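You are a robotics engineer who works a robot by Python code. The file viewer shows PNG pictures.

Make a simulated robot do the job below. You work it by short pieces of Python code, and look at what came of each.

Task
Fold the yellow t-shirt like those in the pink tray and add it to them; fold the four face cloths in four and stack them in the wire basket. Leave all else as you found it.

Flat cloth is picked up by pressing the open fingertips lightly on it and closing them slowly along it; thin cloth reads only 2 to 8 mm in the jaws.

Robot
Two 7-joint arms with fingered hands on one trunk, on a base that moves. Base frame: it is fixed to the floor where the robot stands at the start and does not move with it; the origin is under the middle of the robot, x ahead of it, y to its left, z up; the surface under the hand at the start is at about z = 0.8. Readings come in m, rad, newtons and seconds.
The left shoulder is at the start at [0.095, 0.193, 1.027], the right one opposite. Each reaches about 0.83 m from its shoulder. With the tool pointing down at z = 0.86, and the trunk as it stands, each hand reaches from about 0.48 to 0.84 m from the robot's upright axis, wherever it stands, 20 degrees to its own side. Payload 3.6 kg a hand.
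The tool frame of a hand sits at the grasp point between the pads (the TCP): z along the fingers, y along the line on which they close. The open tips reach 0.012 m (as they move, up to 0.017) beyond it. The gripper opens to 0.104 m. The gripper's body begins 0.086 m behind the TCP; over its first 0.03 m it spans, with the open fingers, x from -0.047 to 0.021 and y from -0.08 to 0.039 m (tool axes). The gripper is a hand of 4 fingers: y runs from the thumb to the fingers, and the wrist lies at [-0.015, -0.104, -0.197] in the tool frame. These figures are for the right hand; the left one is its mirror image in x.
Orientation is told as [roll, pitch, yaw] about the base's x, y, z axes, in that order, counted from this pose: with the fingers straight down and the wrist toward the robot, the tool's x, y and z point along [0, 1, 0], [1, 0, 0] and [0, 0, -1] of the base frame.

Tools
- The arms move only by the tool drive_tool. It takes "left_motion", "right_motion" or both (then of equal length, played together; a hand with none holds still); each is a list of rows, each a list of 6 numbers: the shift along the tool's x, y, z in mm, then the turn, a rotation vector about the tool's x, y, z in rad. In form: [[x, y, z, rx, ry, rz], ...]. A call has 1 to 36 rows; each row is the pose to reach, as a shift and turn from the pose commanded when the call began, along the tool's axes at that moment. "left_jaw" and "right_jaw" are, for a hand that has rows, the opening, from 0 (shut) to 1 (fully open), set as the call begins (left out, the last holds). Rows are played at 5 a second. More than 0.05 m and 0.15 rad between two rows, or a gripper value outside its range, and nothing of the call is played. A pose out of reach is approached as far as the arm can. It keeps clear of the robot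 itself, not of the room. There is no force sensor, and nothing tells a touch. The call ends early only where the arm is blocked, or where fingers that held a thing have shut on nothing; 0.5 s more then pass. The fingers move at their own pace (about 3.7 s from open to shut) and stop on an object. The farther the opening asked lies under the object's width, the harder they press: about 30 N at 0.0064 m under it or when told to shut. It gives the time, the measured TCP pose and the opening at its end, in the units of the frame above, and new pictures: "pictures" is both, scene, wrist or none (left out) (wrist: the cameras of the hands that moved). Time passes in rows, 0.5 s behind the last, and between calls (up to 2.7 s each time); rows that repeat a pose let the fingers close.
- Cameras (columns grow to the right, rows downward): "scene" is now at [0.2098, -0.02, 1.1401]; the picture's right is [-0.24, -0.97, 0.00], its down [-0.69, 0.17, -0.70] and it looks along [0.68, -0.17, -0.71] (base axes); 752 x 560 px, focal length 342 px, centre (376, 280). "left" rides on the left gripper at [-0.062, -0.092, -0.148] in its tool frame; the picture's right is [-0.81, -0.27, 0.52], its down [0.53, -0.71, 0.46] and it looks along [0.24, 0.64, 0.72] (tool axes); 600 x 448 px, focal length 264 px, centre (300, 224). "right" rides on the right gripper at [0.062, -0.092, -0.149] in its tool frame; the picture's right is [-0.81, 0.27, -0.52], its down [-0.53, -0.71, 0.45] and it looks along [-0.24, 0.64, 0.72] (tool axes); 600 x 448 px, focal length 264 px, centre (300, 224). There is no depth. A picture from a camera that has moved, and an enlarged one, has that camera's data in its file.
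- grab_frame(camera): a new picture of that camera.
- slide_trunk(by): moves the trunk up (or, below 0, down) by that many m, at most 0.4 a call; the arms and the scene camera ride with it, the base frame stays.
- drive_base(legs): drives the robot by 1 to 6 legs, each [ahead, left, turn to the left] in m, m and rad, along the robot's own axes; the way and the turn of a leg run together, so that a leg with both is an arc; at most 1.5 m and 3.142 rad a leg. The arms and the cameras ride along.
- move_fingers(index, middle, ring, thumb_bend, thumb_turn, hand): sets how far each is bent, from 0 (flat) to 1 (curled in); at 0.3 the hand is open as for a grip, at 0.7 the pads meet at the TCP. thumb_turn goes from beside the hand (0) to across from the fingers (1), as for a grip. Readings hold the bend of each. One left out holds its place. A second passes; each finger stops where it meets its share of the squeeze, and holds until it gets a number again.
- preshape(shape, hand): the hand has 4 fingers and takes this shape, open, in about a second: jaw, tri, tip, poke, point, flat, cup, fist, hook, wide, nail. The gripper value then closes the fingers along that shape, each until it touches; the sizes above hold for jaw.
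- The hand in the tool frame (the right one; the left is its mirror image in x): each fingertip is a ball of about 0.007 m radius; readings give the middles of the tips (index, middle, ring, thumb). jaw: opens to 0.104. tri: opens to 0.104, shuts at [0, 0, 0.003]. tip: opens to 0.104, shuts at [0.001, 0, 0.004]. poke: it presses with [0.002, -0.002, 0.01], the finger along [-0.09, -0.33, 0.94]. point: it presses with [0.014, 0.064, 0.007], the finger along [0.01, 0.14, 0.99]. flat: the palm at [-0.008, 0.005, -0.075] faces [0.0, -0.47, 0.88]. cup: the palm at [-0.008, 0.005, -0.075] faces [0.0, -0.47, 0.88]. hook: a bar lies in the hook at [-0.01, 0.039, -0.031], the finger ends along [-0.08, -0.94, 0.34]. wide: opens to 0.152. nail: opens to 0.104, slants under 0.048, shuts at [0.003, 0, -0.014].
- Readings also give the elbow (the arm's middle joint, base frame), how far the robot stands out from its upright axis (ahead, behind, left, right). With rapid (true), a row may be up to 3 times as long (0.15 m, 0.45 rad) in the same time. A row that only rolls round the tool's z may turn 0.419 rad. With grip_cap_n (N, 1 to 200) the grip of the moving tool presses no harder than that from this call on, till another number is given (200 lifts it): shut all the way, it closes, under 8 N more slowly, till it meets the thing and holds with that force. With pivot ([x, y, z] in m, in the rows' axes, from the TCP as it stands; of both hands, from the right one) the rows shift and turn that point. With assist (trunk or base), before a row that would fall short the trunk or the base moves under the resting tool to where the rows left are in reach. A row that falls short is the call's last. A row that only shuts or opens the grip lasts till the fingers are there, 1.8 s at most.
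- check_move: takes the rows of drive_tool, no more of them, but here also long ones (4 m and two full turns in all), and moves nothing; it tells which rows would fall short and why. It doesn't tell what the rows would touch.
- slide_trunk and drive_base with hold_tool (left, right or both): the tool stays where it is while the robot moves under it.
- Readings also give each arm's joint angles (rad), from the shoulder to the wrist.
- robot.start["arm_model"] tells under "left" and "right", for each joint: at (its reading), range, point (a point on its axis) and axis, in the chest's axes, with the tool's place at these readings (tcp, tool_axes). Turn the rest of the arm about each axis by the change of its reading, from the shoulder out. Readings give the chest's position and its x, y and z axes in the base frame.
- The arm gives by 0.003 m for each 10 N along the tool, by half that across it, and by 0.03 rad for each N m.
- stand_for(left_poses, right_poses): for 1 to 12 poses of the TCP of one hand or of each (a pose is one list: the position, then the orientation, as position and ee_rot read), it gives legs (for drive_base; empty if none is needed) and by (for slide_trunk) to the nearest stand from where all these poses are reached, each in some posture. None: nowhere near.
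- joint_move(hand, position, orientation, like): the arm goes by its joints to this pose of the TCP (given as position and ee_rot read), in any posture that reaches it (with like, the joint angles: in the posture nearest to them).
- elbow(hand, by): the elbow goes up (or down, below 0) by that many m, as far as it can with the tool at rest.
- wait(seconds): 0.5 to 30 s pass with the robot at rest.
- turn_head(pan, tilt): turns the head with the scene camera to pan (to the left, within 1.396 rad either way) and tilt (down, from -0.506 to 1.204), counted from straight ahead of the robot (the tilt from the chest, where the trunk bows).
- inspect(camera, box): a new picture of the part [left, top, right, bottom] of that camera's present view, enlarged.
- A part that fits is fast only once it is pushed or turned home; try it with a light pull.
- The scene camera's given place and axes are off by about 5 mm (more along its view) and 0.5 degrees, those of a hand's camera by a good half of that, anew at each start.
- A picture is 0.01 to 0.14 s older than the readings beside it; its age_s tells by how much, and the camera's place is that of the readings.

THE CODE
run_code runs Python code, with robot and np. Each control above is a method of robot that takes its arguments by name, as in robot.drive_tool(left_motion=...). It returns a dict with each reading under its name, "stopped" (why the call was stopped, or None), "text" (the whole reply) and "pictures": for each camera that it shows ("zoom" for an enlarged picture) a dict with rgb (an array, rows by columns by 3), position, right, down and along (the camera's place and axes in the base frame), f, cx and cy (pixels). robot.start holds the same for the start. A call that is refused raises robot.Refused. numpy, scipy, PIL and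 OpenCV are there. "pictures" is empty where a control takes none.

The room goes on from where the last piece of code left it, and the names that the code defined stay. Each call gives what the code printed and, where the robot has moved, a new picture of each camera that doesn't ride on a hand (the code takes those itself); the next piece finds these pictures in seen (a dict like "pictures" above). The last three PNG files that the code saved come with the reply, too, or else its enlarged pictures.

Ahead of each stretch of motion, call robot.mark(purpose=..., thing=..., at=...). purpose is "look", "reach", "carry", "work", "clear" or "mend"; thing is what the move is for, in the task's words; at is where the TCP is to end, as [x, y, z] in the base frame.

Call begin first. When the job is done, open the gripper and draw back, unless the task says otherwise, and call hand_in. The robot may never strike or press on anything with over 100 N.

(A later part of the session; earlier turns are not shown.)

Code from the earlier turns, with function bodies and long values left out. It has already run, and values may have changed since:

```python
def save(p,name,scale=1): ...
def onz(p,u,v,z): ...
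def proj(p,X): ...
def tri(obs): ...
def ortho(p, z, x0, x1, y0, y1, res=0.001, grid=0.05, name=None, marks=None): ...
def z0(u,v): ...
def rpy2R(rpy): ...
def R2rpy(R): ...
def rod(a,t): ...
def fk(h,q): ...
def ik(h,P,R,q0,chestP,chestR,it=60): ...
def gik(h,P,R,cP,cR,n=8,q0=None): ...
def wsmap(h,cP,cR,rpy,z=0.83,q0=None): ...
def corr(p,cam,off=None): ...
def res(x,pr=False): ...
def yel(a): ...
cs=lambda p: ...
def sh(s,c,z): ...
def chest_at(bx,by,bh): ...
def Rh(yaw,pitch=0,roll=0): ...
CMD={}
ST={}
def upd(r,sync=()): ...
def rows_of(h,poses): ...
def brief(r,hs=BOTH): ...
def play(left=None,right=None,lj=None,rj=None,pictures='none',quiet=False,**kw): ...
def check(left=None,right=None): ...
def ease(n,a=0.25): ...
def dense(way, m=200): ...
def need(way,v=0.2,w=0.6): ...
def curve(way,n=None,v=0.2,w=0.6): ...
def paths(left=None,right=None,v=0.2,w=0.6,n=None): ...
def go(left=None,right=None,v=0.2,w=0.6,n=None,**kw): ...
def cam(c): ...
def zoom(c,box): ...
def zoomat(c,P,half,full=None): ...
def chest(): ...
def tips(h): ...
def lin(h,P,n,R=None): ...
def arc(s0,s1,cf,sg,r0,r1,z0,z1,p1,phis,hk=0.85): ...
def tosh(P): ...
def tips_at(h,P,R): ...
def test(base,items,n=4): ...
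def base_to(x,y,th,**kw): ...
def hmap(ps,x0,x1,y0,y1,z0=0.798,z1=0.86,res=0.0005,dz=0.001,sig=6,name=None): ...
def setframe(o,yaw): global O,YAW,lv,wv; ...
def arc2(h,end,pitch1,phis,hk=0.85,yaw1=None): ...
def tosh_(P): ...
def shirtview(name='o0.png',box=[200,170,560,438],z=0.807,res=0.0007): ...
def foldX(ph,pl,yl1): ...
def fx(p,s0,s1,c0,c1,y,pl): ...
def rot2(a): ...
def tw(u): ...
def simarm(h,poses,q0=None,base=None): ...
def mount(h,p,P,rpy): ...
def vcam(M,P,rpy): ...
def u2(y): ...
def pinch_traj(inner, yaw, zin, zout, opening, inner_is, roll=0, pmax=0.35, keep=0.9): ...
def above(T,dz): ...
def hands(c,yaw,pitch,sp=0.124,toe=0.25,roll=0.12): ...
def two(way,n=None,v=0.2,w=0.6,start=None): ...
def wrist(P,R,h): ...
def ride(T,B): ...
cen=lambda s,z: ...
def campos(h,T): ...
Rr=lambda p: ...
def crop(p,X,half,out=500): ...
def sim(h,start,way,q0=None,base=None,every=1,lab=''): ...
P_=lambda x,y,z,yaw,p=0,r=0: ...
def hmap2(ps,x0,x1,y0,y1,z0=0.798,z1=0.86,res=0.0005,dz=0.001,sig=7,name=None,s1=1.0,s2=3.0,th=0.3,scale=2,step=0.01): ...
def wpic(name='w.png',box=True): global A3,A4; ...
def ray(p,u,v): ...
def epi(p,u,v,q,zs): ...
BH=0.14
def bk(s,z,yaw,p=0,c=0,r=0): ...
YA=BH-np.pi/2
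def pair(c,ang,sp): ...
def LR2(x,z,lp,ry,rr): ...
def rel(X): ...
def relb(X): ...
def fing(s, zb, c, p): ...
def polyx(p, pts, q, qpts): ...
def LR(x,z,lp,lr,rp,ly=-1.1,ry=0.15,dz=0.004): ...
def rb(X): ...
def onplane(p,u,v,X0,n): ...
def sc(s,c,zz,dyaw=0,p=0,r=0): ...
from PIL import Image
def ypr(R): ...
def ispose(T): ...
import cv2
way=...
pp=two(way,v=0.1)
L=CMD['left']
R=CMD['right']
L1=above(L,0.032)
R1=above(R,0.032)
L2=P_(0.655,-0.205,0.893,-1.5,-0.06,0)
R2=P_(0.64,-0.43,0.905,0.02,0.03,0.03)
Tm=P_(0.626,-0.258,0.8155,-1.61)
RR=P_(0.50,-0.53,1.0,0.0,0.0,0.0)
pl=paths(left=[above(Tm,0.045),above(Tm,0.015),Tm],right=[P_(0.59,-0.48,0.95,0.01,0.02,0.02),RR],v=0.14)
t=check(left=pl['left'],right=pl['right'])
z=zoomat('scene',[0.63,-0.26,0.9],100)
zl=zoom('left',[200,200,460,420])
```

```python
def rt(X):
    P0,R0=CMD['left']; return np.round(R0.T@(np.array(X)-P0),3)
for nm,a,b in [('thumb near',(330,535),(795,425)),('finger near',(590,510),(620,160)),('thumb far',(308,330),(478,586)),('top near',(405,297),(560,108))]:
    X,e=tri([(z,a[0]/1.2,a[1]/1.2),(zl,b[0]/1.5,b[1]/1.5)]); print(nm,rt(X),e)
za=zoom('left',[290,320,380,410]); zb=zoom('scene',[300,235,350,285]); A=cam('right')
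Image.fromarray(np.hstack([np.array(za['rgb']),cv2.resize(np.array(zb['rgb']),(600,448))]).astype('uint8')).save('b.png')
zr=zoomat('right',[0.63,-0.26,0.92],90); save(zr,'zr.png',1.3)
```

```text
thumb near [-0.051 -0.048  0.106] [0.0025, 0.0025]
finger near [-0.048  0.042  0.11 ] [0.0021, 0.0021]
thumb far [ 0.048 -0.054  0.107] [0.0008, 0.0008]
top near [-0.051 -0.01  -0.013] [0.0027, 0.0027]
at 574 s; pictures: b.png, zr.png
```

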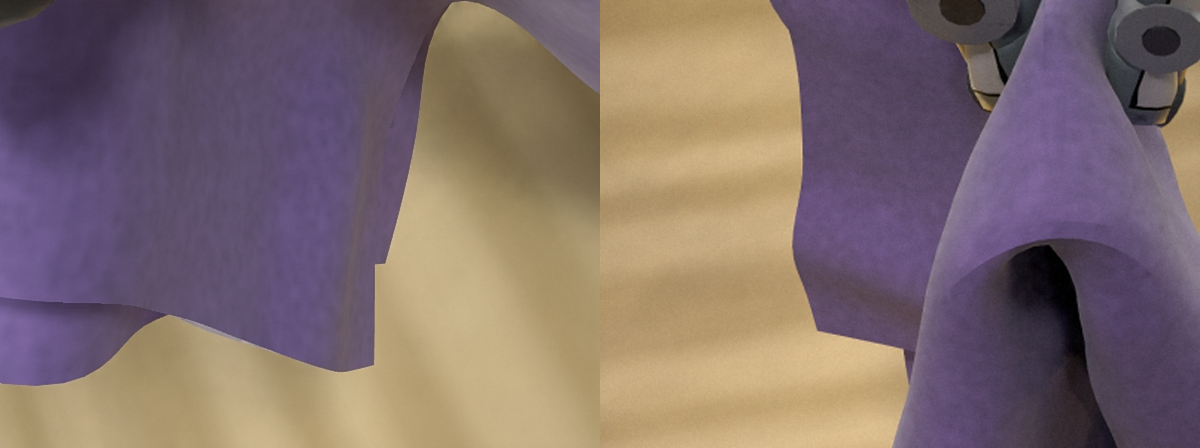

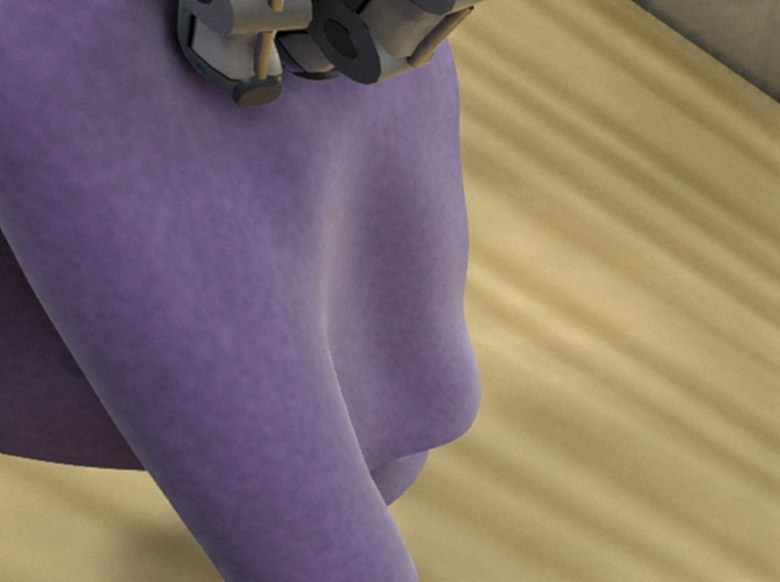

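```python
YP=BH+0.1
C0=np.array(bk(0.003,0.9,YA,0,-0.008)[0][:2])
def pk(t,zz,p=0,l=0.0,dy=0):
    d=np.array([np.cos(YP),np.sin(YP)]); n=np.array([-d[1],d[0]])
    xy=C0+t*d+l*n
    return P_(xy[0],xy[1],zz,YP+dy,p)
lat=-0.005
wayC=[P_(0.57,-0.14,1.03,-1.1,0.1),P_(0.49,0.02,1.055,-0.4,0.3),pk(-0.06,1.045,0.5,lat),pk(-0.085,1.02,0.55,lat),pk(-0.085,0.99,0.55,lat),pk(-0.045,0.978,0.5,lat),pk(-0.012,0.965,0.42,lat),pk(0.015,0.948,0.36,lat),pk(0.037,0.925,0.22,lat),pk(0.05,0.903,0.06,lat),pk(0.055,0.915,-0.2,lat),pk(0.04,1.0,-0.1,lat)]
sim('left',CMD['left'],wayC,every=3)
print(check(left=wayC)[:80])
print(ST['chest position'])
```

```text
l [ 0.57 -0.14  1.03] [ 0.   0.1 -1.1] maxerr 0.0003 q [ 2.09  0.8  -1.49  1.88  1.68 -1.13 -0.08] el [0.373 0.172 1.206] minelz 1.157
 l [0.49  0.02  1.055] [ 0.   0.3 -0.4] maxerr 0.0004 q [ 2.25  1.25 -1.53  2.16  1.61 -1.43  0.47] el [0.255 0.249 1.219] minelz 1.207
 l [0.43  0.119 1.045] [0.   0.5  0.24] maxerr 0.0003 q [ 2.28  1.5  -1.56  2.13  1.62 -1.68  0.82] el [0.181 0.268 1.203] minelz 1.203
 l [0.406 0.113 1.02 ] [-0.    0.55  0.24] maxerr 0.0000 q [ 2.24  1.55 -1.59  2.2   1.61 -1.65  0.84] el [0.166 0.269 1.197] minelz 1.197
 l [0.406 0.113 0.99 ] [-0.    0.55  0.24] maxerr 0.0000 q [ 2.18  1.56 -1.65  2.21  1.55 -1.57  0.84] el [0.163 0.27  1.193] minelz 1.193
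 l [0.445 0.122 0.978] [0.   0.5  0.24] maxerr 0.0000 q [ 2.16  1.49 -1.67  2.1   1.49 -1.49  0.81] el [0.186 0.268 1.194] minelz 1.193
 l [0.477 0.13  0.965] [0.   0.42 0.24] maxerr 0.0000 q [ 2.13  1.45 -1.69  2.04  1.41 -1.39  0.8 ] el [0.198 0.266 1.194] minelz 1.194
 l [0.503 0.137 0.948] [0.   0.36 0.24] maxerr 0.0000 q [ 2.09  1.41 -1.71  1.99  1.34 -1.29  0.8 ] el [0.209 0.264 1.191] minelz 1.191
 l [0.525 0.142 0.925] [0.   0.22 0.24] maxerr 0.0001 q [ 2.04  1.42 -1.75  2.01  1.17 -1.13  0.88] el [0.205 0.264 1.186] minelz 1.186
 l [0.537 0.145 0.903] [-0.    0.06  0.24] maxerr 0.0003 q [ 1.97  1.45 -1.79  2.06  0.91 -0.97  1.04] el [0.195 0.266 1.18 ] minelz 1.180
 l [0.542 0.146 0.915] [ 0.   -0.2   0.24] maxerr 0.0005 q [ 1.91  1.55 -1.82  2.21  0.47 -0.87  1.33] el [0.166 0.269 1.179] minelz 1.179
 l [0.528 0.143 1.   ] [ 0.   -0.1   0.24] maxerr 0.0003 q [ 2.09  1.6  -1.64  2.26  0.95 -1.1   1.01] el [0.152 0.27  1.189] minelz 1.179
check: every row is in reach
left fingertips at the last pose, as now bent (base frame): [[0.532, 0.138, 0.997], [0.527, 0.154, 0.997], [0.52, 0.17, 1.0], [0.513, 0.138, 0.996]]
every row is in reach
left fingertips at the last pose, as now bent (base frame)
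[0.1374, -0.2365, 1.1991]
at 574 s; pictures: scene
```

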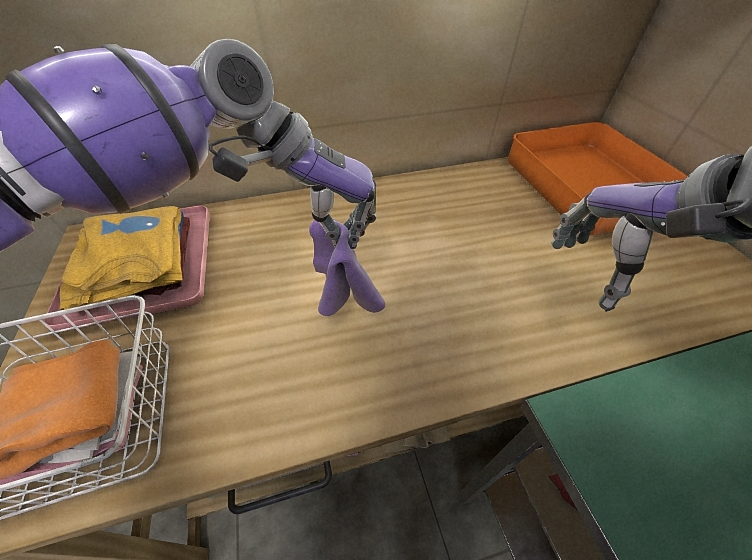

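```python
lat=-0.006
robot.mark(purpose='carry',thing='purple face cloth',at=[float(v) for v in pk(0.05,0.903)[0]])
r=go(left=[P_(0.57,-0.14,1.035,-1.1,0.1),P_(0.49,0.02,1.058,-0.4,0.3),pk(-0.06,1.05,0.5,lat),pk(-0.078,1.028,0.55,lat)],v=0.18,w=0.62)
r=robot.turn_head(pan=0.45,tilt=0.85); upd(r)
z=zoomat('scene',[0.46,0.13,0.93],120); save(z,'z.png',1.2)
zl=zoom('left',[200,130,540,420]); save(zl,'zl.png',1.5)
```

```text
left [0.4126, 0.1133, 1.0287] [0.0, 0.552, 0.243] w 0.0 err mm [-0.6 -0.2  0.7] q [2.17, 1.52, -1.5, 2.17, 1.63, -1.68, 0.84] el [0.174, 0.269, 1.198]
["left joints allow a turn about the tool's z of: [2.269, -1.92]"]
at 580 s; pictures: scene, z.png, zl.png
```

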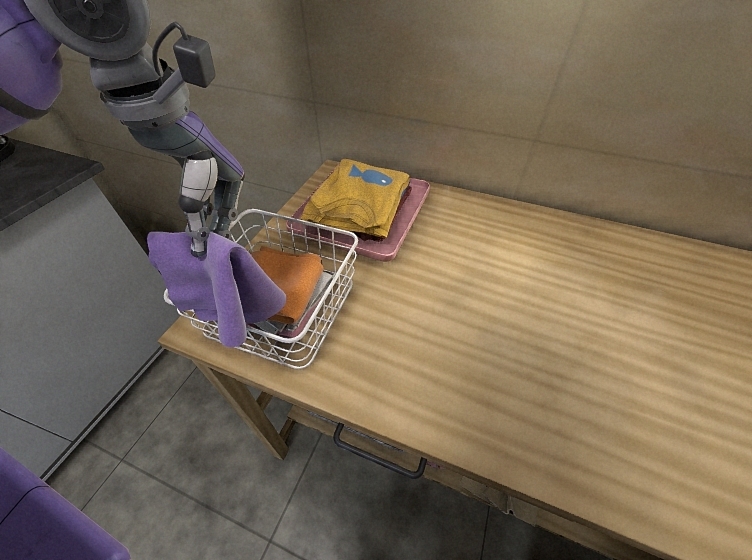

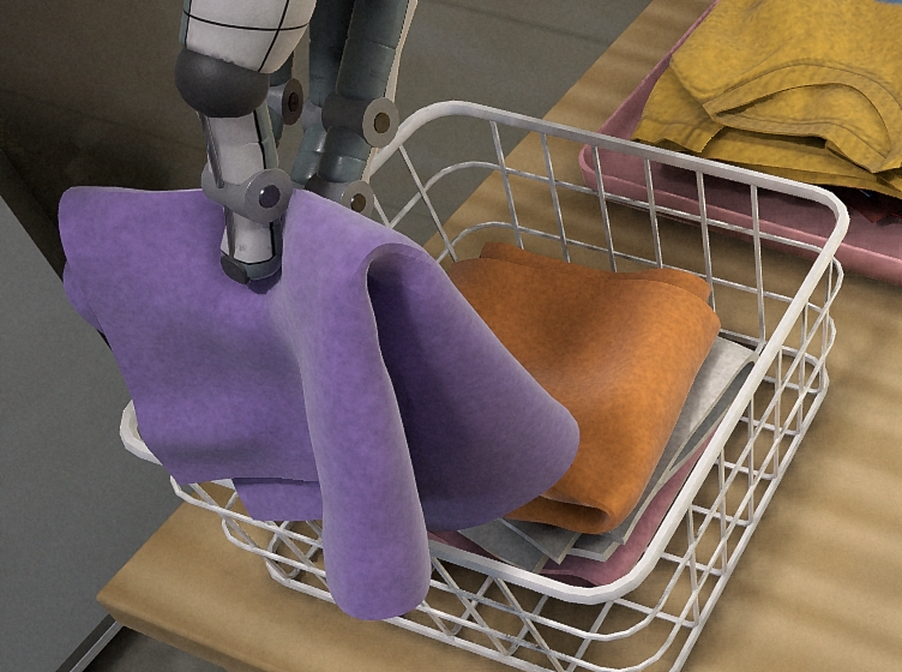

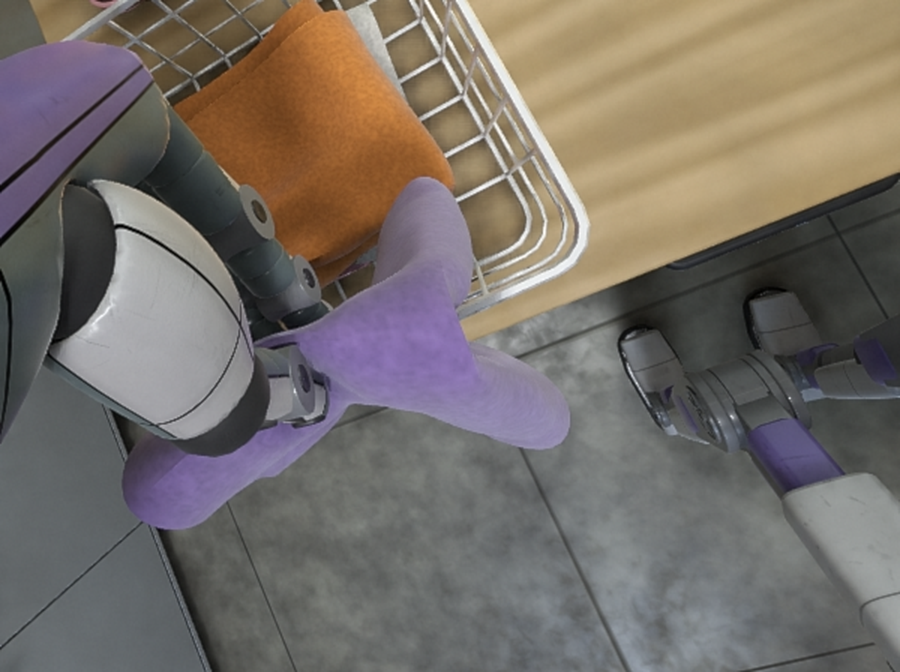

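```python
def rp_(X):
    d=np.array([np.cos(YP),np.sin(YP)]); n=np.array([-d[1],d[0]]); e=np.array(X[:2])-C0
    return np.round([e@d,e@n,X[2]],3)
for nm,a,b in [('finger spine',(572,445),(428,180)),('thumb spine',(385,615),(562,432)),('top spine',(390,245),(478,385))]:
    X,e=tri([(z,a[0]/1.2,a[1]/1.2),(zl,b[0]/1.5,b[1]/1.5)]); print(nm,rp_(X),e)
for zz in (0.9,0.91,0.92,0.93):
    print(zz,'finger mid',rp_(onz(z,440/1.2,530/1.2,zz)),'inner corner',rp_(onz(z,255/1.2,520/1.2,zz)),'outer',rp_(onz(z,175/1.2,483/1.2,zz)))
for nm,(s,c,zz) in dict(oNR=(0.074,-0.058,0.865),oNL=(-0.045,-0.08,0.885),oFR=(0.063,0.056,0.875),oFL=(-0.064,0.041,0.875),rimN=(0,-0.112,0.91),rimF=(0,0.108,0.91)).items():
    print(nm,rp_(bk(s,zz,YA,0,c)[0]))
A=cam('right'); zr=zoomat('right',[0.43,0.12,0.95],60); save(zr,'zr.png',1.3)
```

```text
finger spine [-0.05  -0.058  0.908] [0.0015, 0.0015]
thumb spine [-0.157 -0.052  0.955] [0.0016, 0.0016]
top spine [-0.103 -0.054  1.061] [0.0067, 0.0067]
0.9 finger mid [-0.095 -0.022  0.9  ] inner corner [-0.109  0.047  0.9  ] outer [-0.102  0.086  0.9  ]
0.91 finger mid [-0.1   -0.028  0.91 ] inner corner [-0.114  0.039  0.91 ] outer [-0.107  0.078  0.91 ]
0.92 finger mid [-0.105 -0.034  0.92 ] inner corner [-0.119  0.031  0.92 ] outer [-0.112  0.069  0.92 ]
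0.93 finger mid [-0.111 -0.04   0.93 ] inner corner [-0.123  0.024  0.93 ] outer [-0.117  0.06   0.93 ]
oNR [-0.057 -0.066  0.865]
oNL [-0.067  0.055  0.885]
oFR [ 0.058 -0.066  0.875]
oFL [0.055 0.062 0.875]
rimN [-0.103  0.013  0.91 ]
rimF [ 0.116 -0.009  0.91 ]
at 580 s; pictures: zr.png
```

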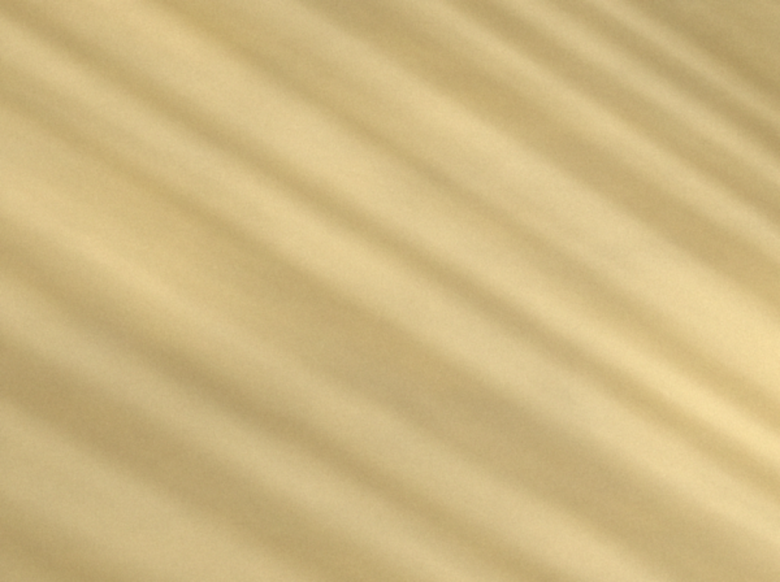

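```python
way=[pk(-0.11,1.04,0.55,lat),pk(-0.148,1.032,0.55,lat),pk(-0.152,1.005,0.55,lat),pk(-0.13,0.988,0.53,lat),pk(-0.08,0.98,0.5,lat),pk(-0.03,0.968,0.45,lat),pk(-0.005,0.957,0.4,lat)]
t=check(left=way); assert 'short' not in t
r=go(left=way,v=0.09,w=0.4)
z=zoomat('scene',[0.46,0.13,0.91],110); save(z,'z.png',1.2)
zl=zoom('left',[200,160,540,448]); save(zl,'zl.png',1.5)
```

```text
check: every row is in reach
left fingertips at the last pose, as now bent (base frame): [[0.484, 0.125, 0.955], [0.482, 0.142, 0.953], [0.477, 0.158, 0.957], [0.468, 0.132, 0.961]]
left [0.4832, 0.131, 0.9577] [-0.002, 0.401, 0.239] w 0.0 err mm [-0.9  0.1  0.7] q [2.14, 1.44, -1.74, 2.04, 1.39, -1.35, 0.81] el [0.2, 0.265, 1.194]
["left joints allow a turn about the tool's z of: [2.793, -2.618]"]
at 584 s; pictures: scene, z.png, zl.png
```

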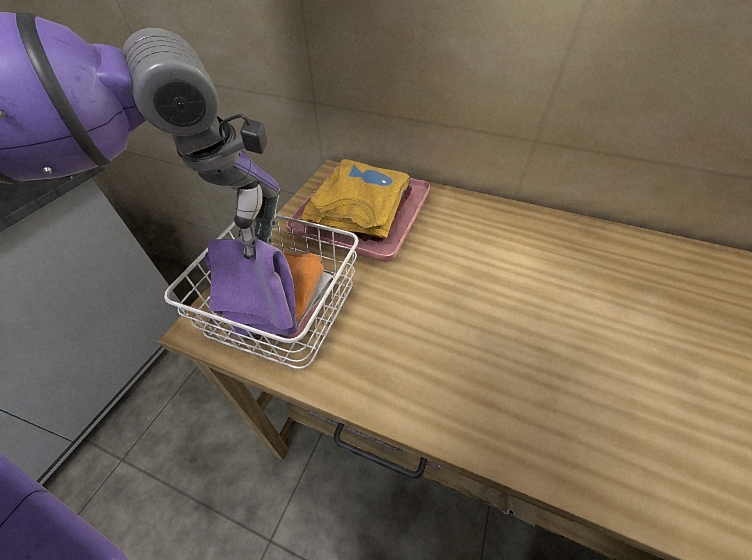

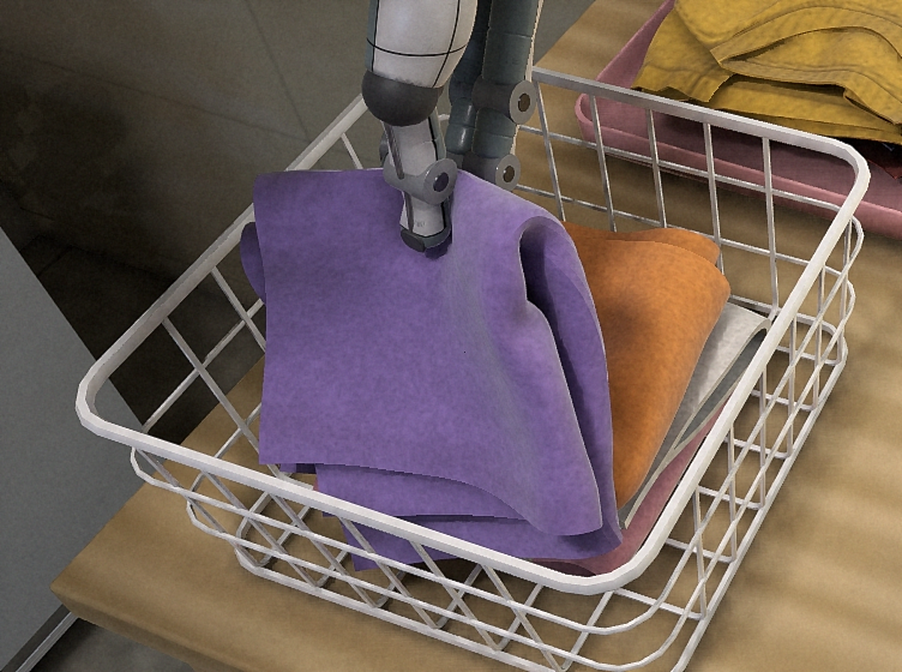

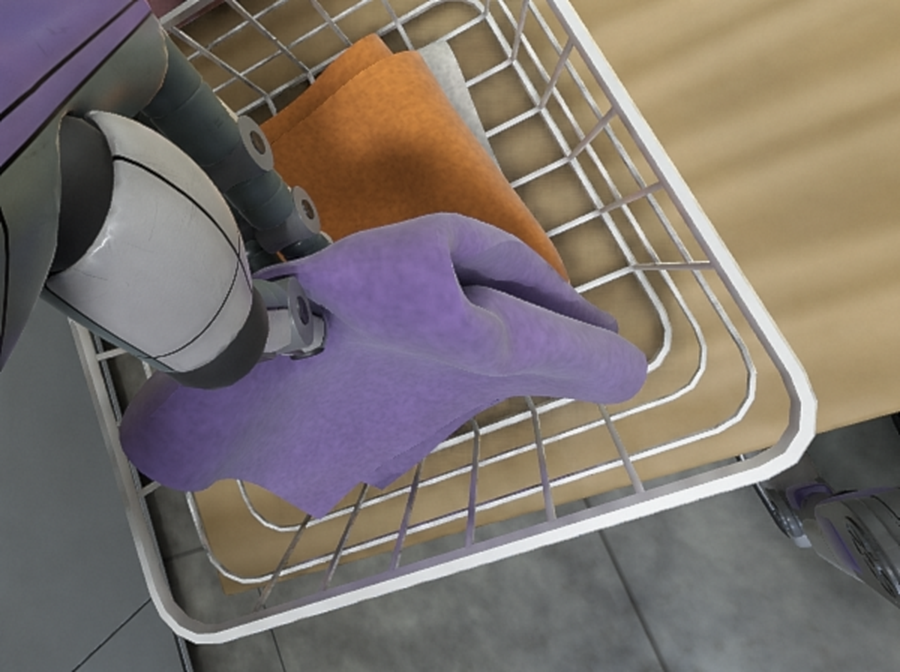

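```python
way=[pk(0.02,0.94,0.33,lat),pk(0.038,0.922,0.22,lat),pk(0.048,0.903,0.1,lat)]
r=go(left=way,v=0.06,w=0.4)
z=zoomat('scene',[0.48,0.13,0.89],100); save(z,'z.png',1.2)
zl=zoom('left',[200,160,560,448]); save(zl,'zl.png',1.5)
```

```text
left [0.5347, 0.1436, 0.9035] [-0.002, 0.098, 0.243] w 0.0 err mm [-0.8  0.1  0.5] q [1.98, 1.44, -1.79, 2.05, 0.97, -0.99, 1.01] el [0.199, 0.265, 1.181]
["left joints allow a turn about the tool's z of: [3.491, -2.269]"]
at 587 s; pictures: scene, z.png, zl.png
```

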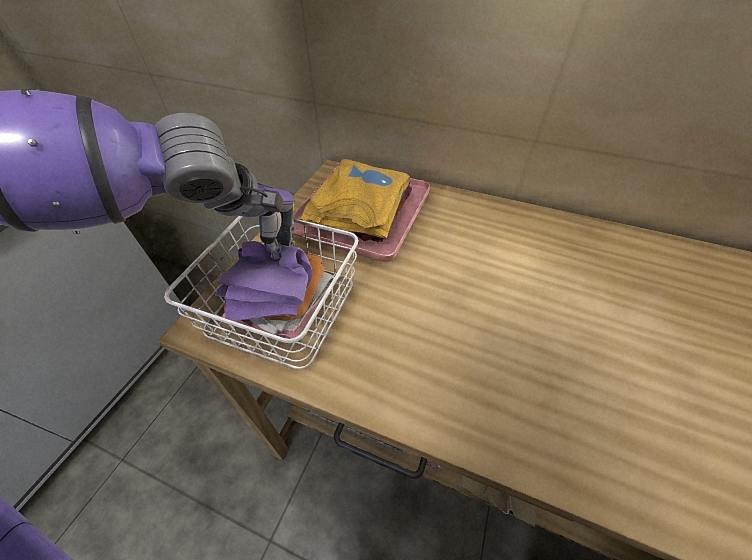

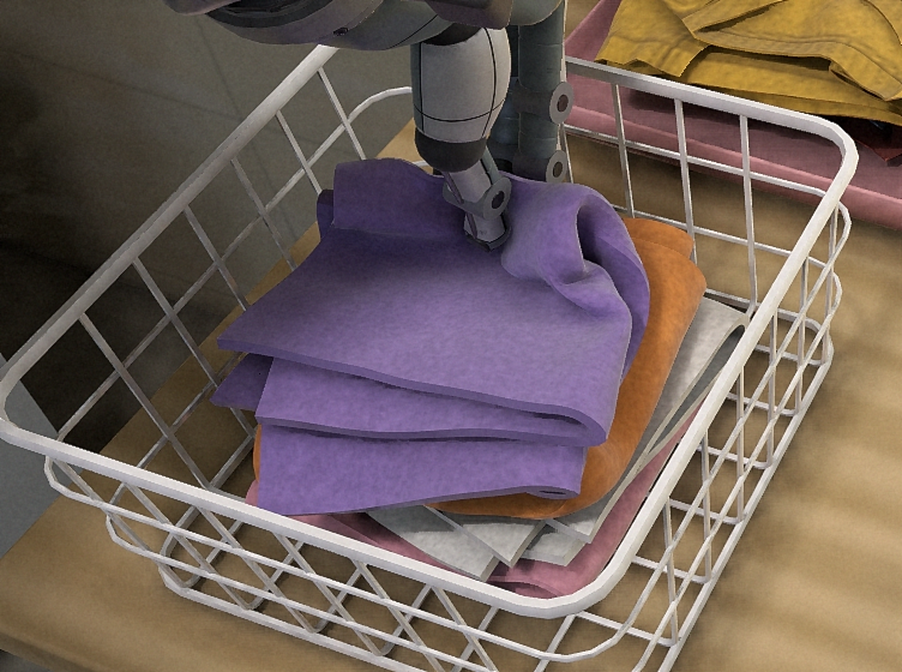

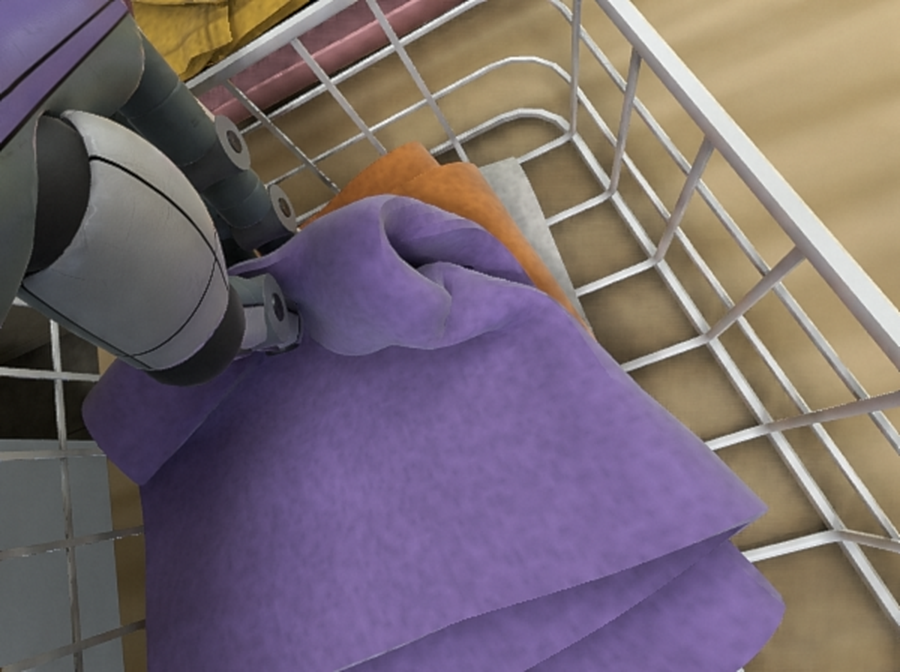

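```python
A=cam('left'); save(A,'l.png',1.6)
z2=zoom('scene',[205,265,275,335]); save(z2,'z2.png',1.2)
for nm,(u,v) in dict(L1=(218,343),L2=(257,417),L3=(258,510),L4=(211,403)).items():
    print(nm,[rp_(onz(z,u/1.2,v/1.2,zz)) for zz in (0.875,0.89,0.905)])
for nm,a,b in [('top spine',(606,435),(765,513)),('bot spine',(578,493),(782,610))]:
    X,e=tri([(z,a[0]/1.2,a[1]/1.2),(zl,b[0]/1.5,b[1]/1.5)]); print(nm,rp_(X),e)
```

```text
L1 [array([-0.023,  0.085,  0.875]), array([-0.033,  0.072,  0.89 ]), array([-0.043,  0.06 ,  0.905])]
L2 [array([-0.05 ,  0.053,  0.875]), array([-0.059,  0.042,  0.89 ]), array([-0.068,  0.031,  0.905])]
L3 [array([-0.084,  0.032,  0.875]), array([-0.092,  0.021,  0.89 ]), array([-0.1  ,  0.011,  0.905])]
L4 [array([-0.048,  0.072,  0.875]), array([-0.057,  0.06 ,  0.89 ]), array([-0.066,  0.048,  0.905])]
top spine [-0.042 -0.078  0.899] [0.0007, 0.0007]
bot spine [-0.057 -0.072  0.885] [0.001, 0.001]
at 587 s; pictures: l.png, z2.png
```

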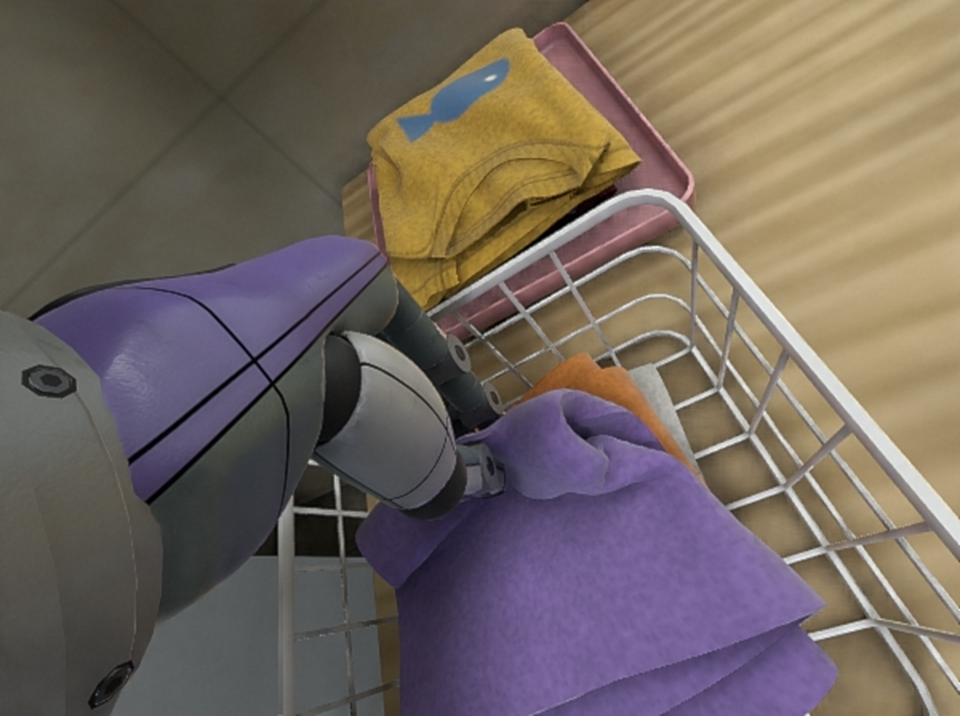

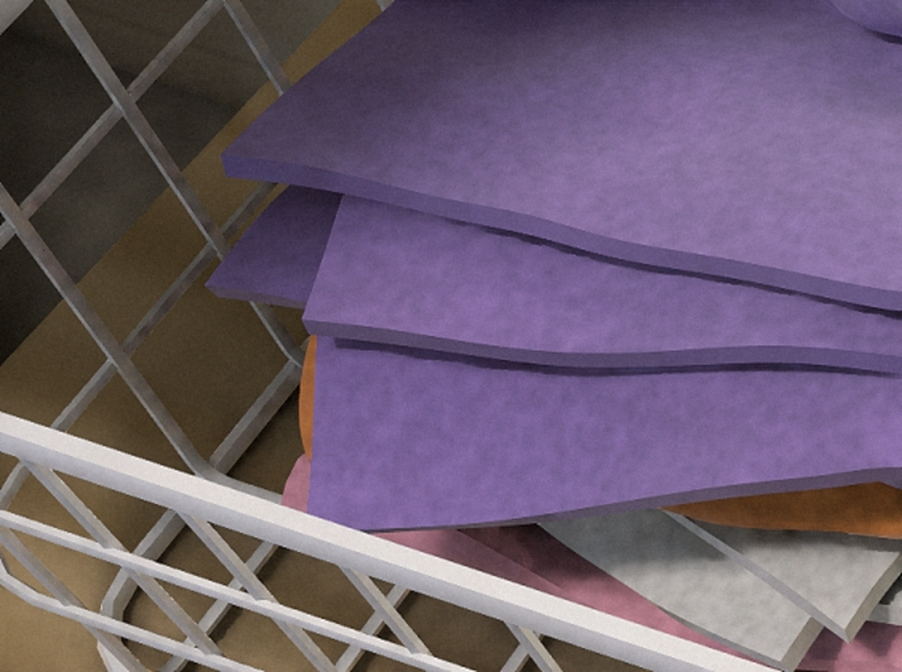

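```python
def qk(t,zz,p,yaw,l=0.0):
    d=np.array([np.cos(yaw),np.sin(yaw)]); n=np.array([-d[1],d[0]])
    xy=C0+t*d+l*n
    return P_(xy[0],xy[1],zz,yaw,p)
for nm,yw in [('YA',YA+0.1),('YC',YP)]:
    way=[pk(0.01,0.965,0.3,lat),pk(0.0,1.04,0.1,lat)]+[qk(t,zz,p_,yw,lat) for t,zz,p_ in [(0.15,1.04,-0.5),(0.15,0.99,-0.5),(0.08,0.98,-0.5),(0.005,0.957,-0.4),(-0.038,0.922,-0.25),(-0.048,0.903,-0.1),(-0.055,0.915,0.15),(-0.05,0.99,0.1)]]
    print(nm)
    sim('left',CMD['left'],way,every=3)
    t=check(left=way)
print([ (j['range']) for j in robot.start['arm_model']['left']['joints']] if 'joints' in robot.start['arm_model']['left'] else robot.start['arm_model']['left'])
```

```text
YA
 l [0.499 0.134 0.965] [0.   0.3  0.24] maxerr 0.0005 q [ 2.12  1.46 -1.69  2.06  1.31 -1.3   0.83] el [0.195 0.266 1.193] minelz 1.182
 l [0.489 0.132 1.04 ] [-0.    0.1   0.24] maxerr 0.0002 q [ 2.24  1.58 -1.58  2.24  1.28 -1.38  0.88] el [0.157 0.27  1.196] minelz 1.194
 l [ 0.517 -0.009  1.04 ] [ 0.   -0.5  -1.33] maxerr 0.0004 q [ 2.12  1.4  -1.77  1.86  2.67 -0.94 -1.38] el [0.213 0.263 1.193] minelz 1.188
 l [ 0.517 -0.009  0.99 ] [ 0.   -0.5  -1.33] maxerr 0.0001 q [ 2.02  1.37 -1.81  1.83  2.72 -0.88 -1.53] el [0.22  0.261 1.183] minelz 1.183
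 l [0.501 0.059 0.98 ] [ 0.   -0.5  -1.33] maxerr 0.0001 q [ 2.    1.46 -1.82  1.69  2.76 -1.08 -1.66] el [0.193 0.266 1.182] minelz 1.182
 l [0.483 0.132 0.957] [ 0.   -0.4  -1.33] maxerr 0.0002 q [ 1.99  1.5  -1.83  1.53  2.69 -1.24 -1.73] el [0.181 0.268 1.182] minelz 1.182
 l [0.473 0.173 0.922] [-0.   -0.25 -1.33] maxerr 0.0001 q [ 1.98  1.49 -1.85  1.45  2.56 -1.26 -1.75] el [0.183 0.268 1.18 ] minelz 1.180
 l [0.47  0.183 0.903] [ 0.   -0.1  -1.33] maxerr 0.0001 q [ 1.99  1.49 -1.86  1.51  2.39 -1.2  -1.65] el [0.184 0.268 1.181] minelz 1.180
 l [0.469 0.19  0.915] [ 0.    0.15 -1.33] maxerr 0.0004 q [ 2.08  1.5  -1.83  1.66  2.05 -1.22 -1.36] el [0.182 0.268 1.186] minelz 1.181
 l [0.47  0.185 0.99 ] [ 0.    0.1  -1.33] maxerr 0.0001 q [ 2.2   1.52 -1.73  1.67  2.1  -1.41 -1.28] el [0.175 0.269 1.194] minelz 1.186
check: every row is in reach
left fingertips at the last pose, as now bent (base frame): [[0.464, 0.182, 0.987], [0.481, 0.183, 0.984], [0.496, 0.192, 0.99], [0.471, 0.2, 0.989]]
YC
 l [0.499 0.134 0.965] [0.   0.3  0.24] maxerr 0.0005 q [ 2.12  1.46 -1.69  2.06  1.31 -1.3   0.83] el [0.195 0.266 1.193] minelz 1.182
 l [0.489 0.132 1.04 ] [-0.    0.1   0.24] maxerr 0.0002 q [ 2.24  1.58 -1.58  2.24  1.28 -1.38  0.88] el [0.157 0.27  1.196] minelz 1.194
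 l [0.635 0.168 1.04 ] [ 0.   -0.5   0.24] maxerr 0.0004 q [ 2.07  1.47 -1.71  2.08  0.45 -0.84  1.29] el [0.192 0.267 1.19 ] minelz 1.190
 l [0.635 0.168 0.99 ] [ 0.   -0.5   0.24] maxerr 0.0001 q [ 1.97  1.44 -1.77  2.05  0.25 -0.79  1.47] el [0.199 0.265 1.181] minelz 1.181
 l [0.567 0.151 0.98 ] [ 0.   -0.5   0.24] maxerr 0.0002 q [ 1.93  1.61 -1.81  2.29  0.12 -0.87  1.55] el [0.147 0.27  1.182] minelz 1.181
 l [0.494 0.133 0.957] [ 0.   -0.4   0.24] maxerr 0.0008 q [ 1.88  1.76 -1.86  2.48  0.12 -0.9   1.52] el [0.098 0.267 1.187] minelz 1.182
 l [0.452 0.123 0.922] [ 0.   -0.25  0.24] maxerr 0.0117 q [ 2.18  1.83 -2.19  2.48  0.28 -0.89  1.33] el [0.077 0.261 1.166] minelz 1.166
 l [0.442 0.121 0.903] [ 0.   -0.1   0.24] maxerr 0.0112 q [ 2.37  1.83 -2.33  2.48  0.48 -1.    1.19] el [0.083 0.261 1.152] minelz 1.152
 l [0.435 0.119 0.915] [-0.    0.15  0.24] maxerr 0.0004 q [ 2.41  1.71 -2.19  2.39  0.94 -1.16  1.01] el [0.118 0.268 1.167] minelz 1.153
 l [0.44 0.12 0.99] [-0.    0.1   0.24] maxerr 0.0002 q [ 2.53  1.75 -2.01  2.44  1.13 -1.34  0.93] el [0.111 0.267 1.166] minelz 1.165
check: left hand would fall short: row 7 (row 7: joint 4 at its end (1 is at the shoulder); short by 0.026 m and 0.07 rad; another posture of the arm reaches the last pose; with assist the robot looks for a place from which the rows are in reach)
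left fingertips at the last pose, as now bent (base frame): [[0.443, 0.115, 0.987], [0.441, 0.132, 0.984], [0.433, 0.147, 0.99], [0.425, 0.122, 0.989]]
{'at': [2.58867, 0.60825, -1.37689, 2.04971, 1.39539, -1.70484, 1.40883], 'range': [[-1.15192, 2.96706], [-0.40143, 2.56563], [-2.56563, 2.56563], [0.03491, 2.51327], [-2.86234, 2.86234], [-2.00713, 2.00713], [-3.00197, 3.00197]], 'point': [[0.02, 0.1246, 0.0], [0.02, 0.1926, 0.0], [0.0603, 0.2461, 0.0654], [0.1583, 0.3474, 0.2348], [0.1635, 0.2613, 0.2783], [0.1473, 0.0697, 0.3158], [0.2001, 0.0697, 0.3002]], 'axis': [[0.0, -1.0, 0.0], [-0.851, 0.0, 0.5252], [-0.431, -0.5714, -0.6984], [0.8929, -0.1582, -0.4216], [0.0828, 0.978, -0.1916], [-0.28, -0.1617, -0.9463], [-0.9589, 0.0002, 0.2837]], 'slides': [False, False, False, False, False, False, False], 'tcp': [0.3486, 0.0547, 0.2194], 'tool_axes': [[0.0001, 1.0, -0.0005], [0.8037, 0.0003, 0.5951], [0.5951, -0.0004, -0.8037]]}
at 587 s; pictures: scene
```

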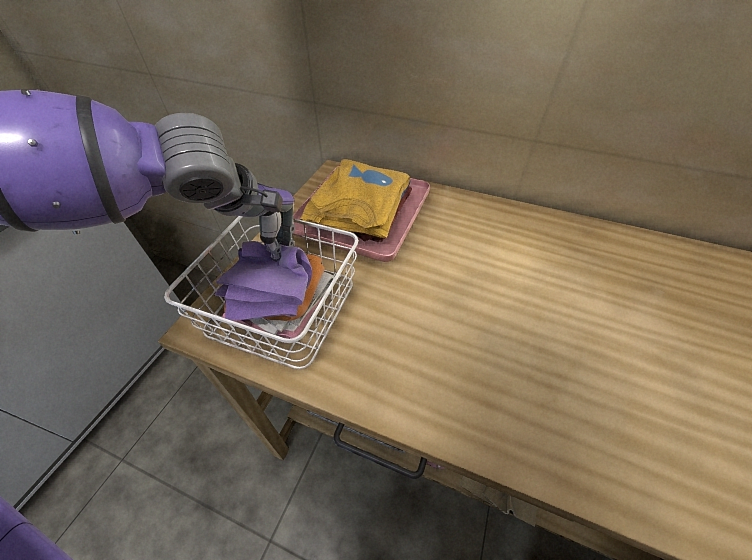

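```python
YQ=YA+0.1; lq=0.008
way=[pk(0.025,0.94,0.2,lat),pk(0.0,0.99,0.15,lat),pk(-0.002,1.04,0.05,lat,-0.15),qk(0.07,1.055,-0.2,-0.7,0.0),qk(0.15,1.04,-0.48,YQ,lq),qk(0.16,1.005,-0.5,YQ,lq)]
way2=[qk(0.135,0.988,-0.5,YQ,lq),qk(0.088,0.98,-0.48,YQ,lq),qk(0.04,0.968,-0.43,YQ,lq),qk(0.015,0.957,-0.38,YQ,lq)]
t=check(left=way+way2); assert 'short' not in t
robot.mark(purpose='mend',thing='purple face cloth',at=[float(v) for v in qk(-0.033,0.903,0,YQ,lq)[0]])
r=go(left=way,v=0.12,w=0.62)
z=zoomat('scene',[0.50,0.05,0.93],130); save(z,'z.png',1.2)
zl=zoom('left',[200,160,560,448]); save(zl,'zl.png',1.5)
```

```text
check: every row is in reach
left fingertips at the last pose, as now bent (base frame): [[0.493, 0.121, 0.955], [0.511, 0.121, 0.954], [0.526, 0.131, 0.957], [0.5, 0.138, 0.95]]
left [0.533, -0.0156, 1.0057] [0.0, -0.499, -1.326] w 0.0 err mm [-0.3 -0.   0.7] q [1.94, 1.34, -1.67, 1.8, 2.67, -0.9, -1.45] el [0.232, 0.258, 1.18]
["left joints allow a turn about the tool's z of: [2.443, -0.698]"]
at 593 s; pictures: scene, z.png, zl.png
```

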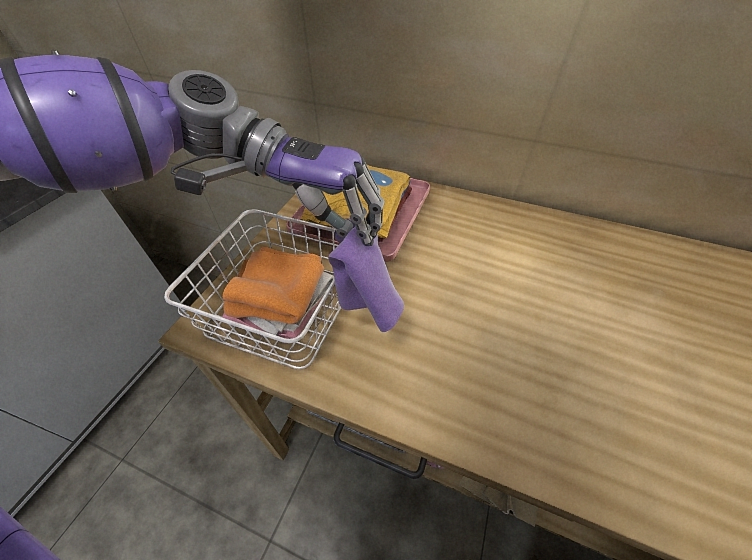

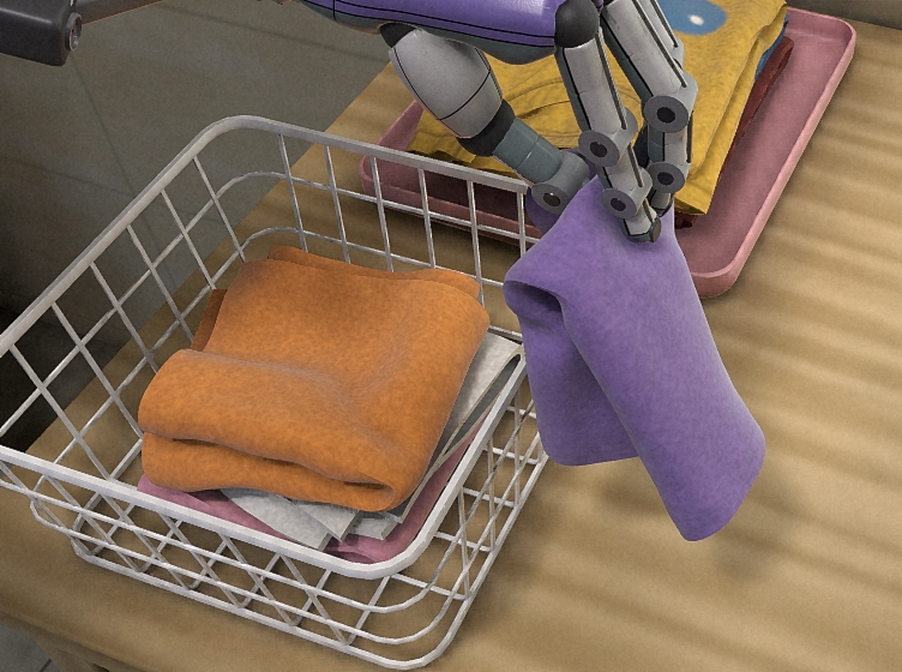

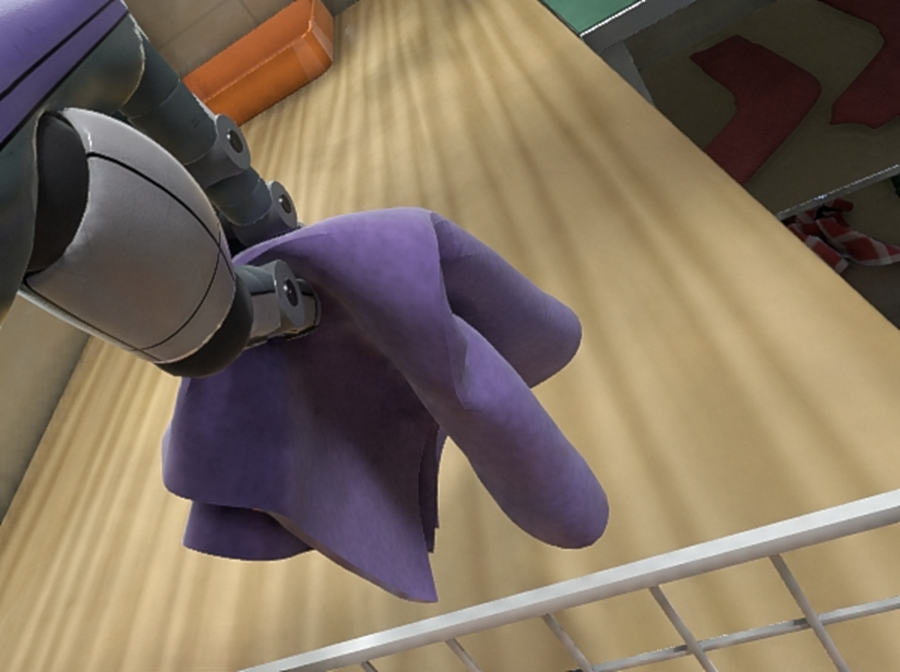

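```python
z2=zoom('scene',[212,240,332,340]); save(z2,'z2.png',1.3)
A=cam('left'); save(A,'l.png',1.3)
print(z2['position'])
```

```text
[ 0.25297812 -0.18833373  1.30177444]
at 594 s; pictures: z2.png, l.png
```

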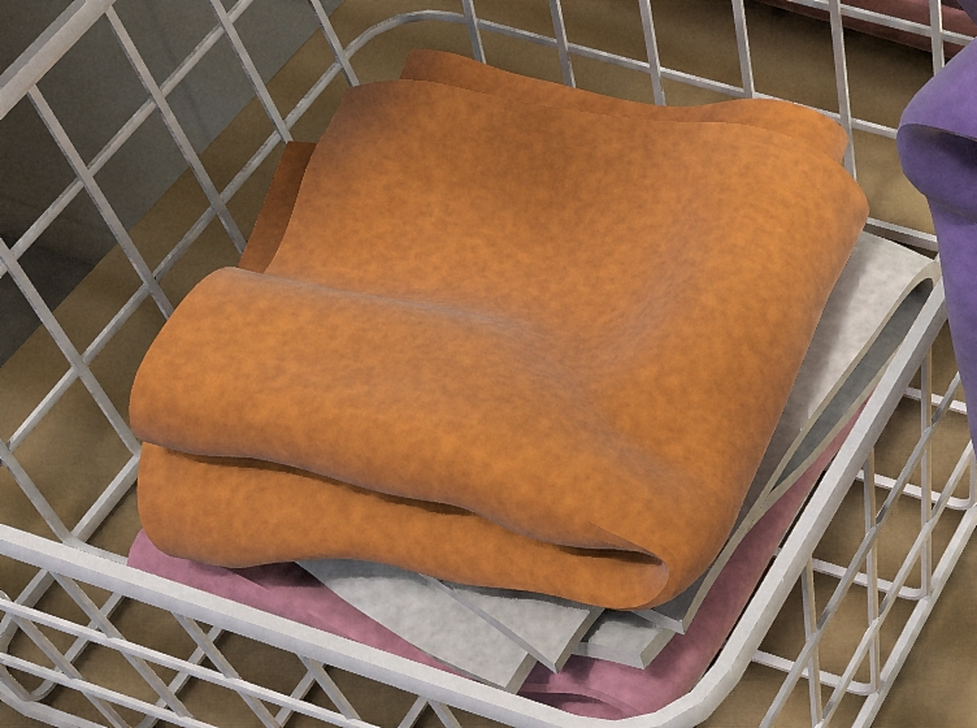

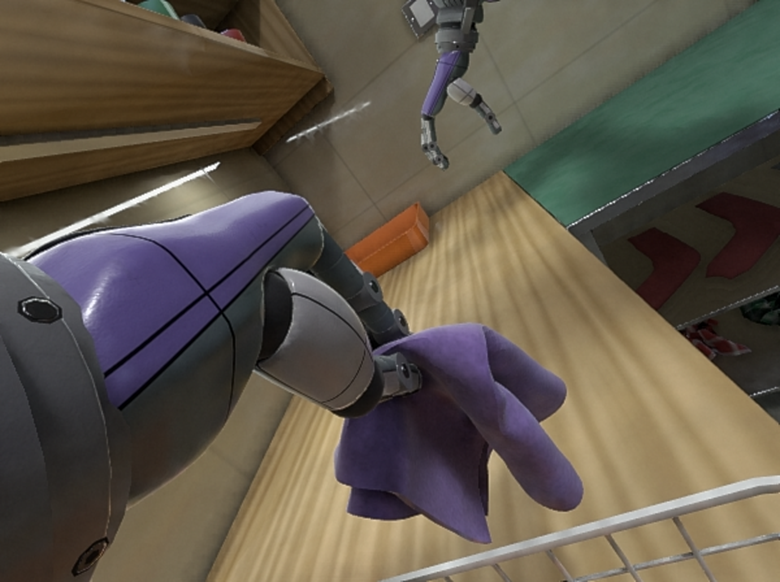

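```python
Xa=bk(-0.046,0.88,YA,0,-0.08)[0]; Xb=bk(-0.064,0.88,YA,0,0.041)[0]
d=Xb-Xa; n=np.array([-d[1],d[0],0]); n/=np.linalg.norm(n)
for (u,v) in [(140,442),(130,405),(150,345),(190,292),(228,267),(265,272),(300,190),(345,95),(138,500),(160,548)]:
    print((u,v),rb(onplane(z2,u/1.3,v/1.3,Xa,n)))
print('before')
za_old=None
for nm,a in [('L2',(410,52)),('L1',(352,88)),('bot',(288,143))]:
    print(nm,rb(onz(z2,a[0]/1.3,a[1]/1.3,{'L2':0.876,'L1':0.874,'bot':0.862}[nm])))
```

```text
(140, 442) [-0.048 -0.063  0.868]
(130, 405) [-0.049 -0.061  0.878]
(150, 345) [-0.051 -0.049  0.884]
(190, 292) [-0.053 -0.032  0.882]
(228, 267) [-0.055 -0.018  0.875]
(265, 272) [-0.057 -0.009  0.863]
(300, 190) [-0.06   0.013  0.868]
(345, 95) [-0.064  0.04   0.873]
(138, 500) [-0.047 -0.071  0.858]
(160, 548) [-0.047 -0.073  0.841]
before
L2 [-0.055  0.056  0.876]
L1 [-0.063  0.042  0.874]
bot [-0.077  0.029  0.862]
at 594 s; pictures: none, as the robot has not moved
```

```python
X,e=tri([(z,560/1.2,462/1.2),(zl,595/1.5,535/1.5)]); print(rb(X),e)
way3=[qk(-0.008,0.942,-0.33,YQ,lq),qk(-0.025,0.924,-0.26,YQ,lq),qk(-0.035,0.906,-0.18,YQ,lq)]
r=go(left=way2+way3,v=0.08,w=0.4)
z=zoomat('scene',[0.48,0.13,0.89],100); save(z,'z.png',1.2)
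zl=zoom('left',[200,120,560,400]); save(zl,'zl.png',1.5)
```

```text
[ 0.142 -0.019  0.88 ] [0.0001, 0.0001]
left [0.4862, 0.1737, 0.9068] [-0.002, -0.183, -1.332] w 0.0 err mm [-0.7 -0.1  0.8] q [1.9, 1.44, -1.78, 1.43, 2.49, -1.22, -1.71] el [0.198, 0.265, 1.176]
["left joints allow a turn about the tool's z of: [1.92, -1.047]"]
at 598 s; pictures: scene, z.png, zl.png
```

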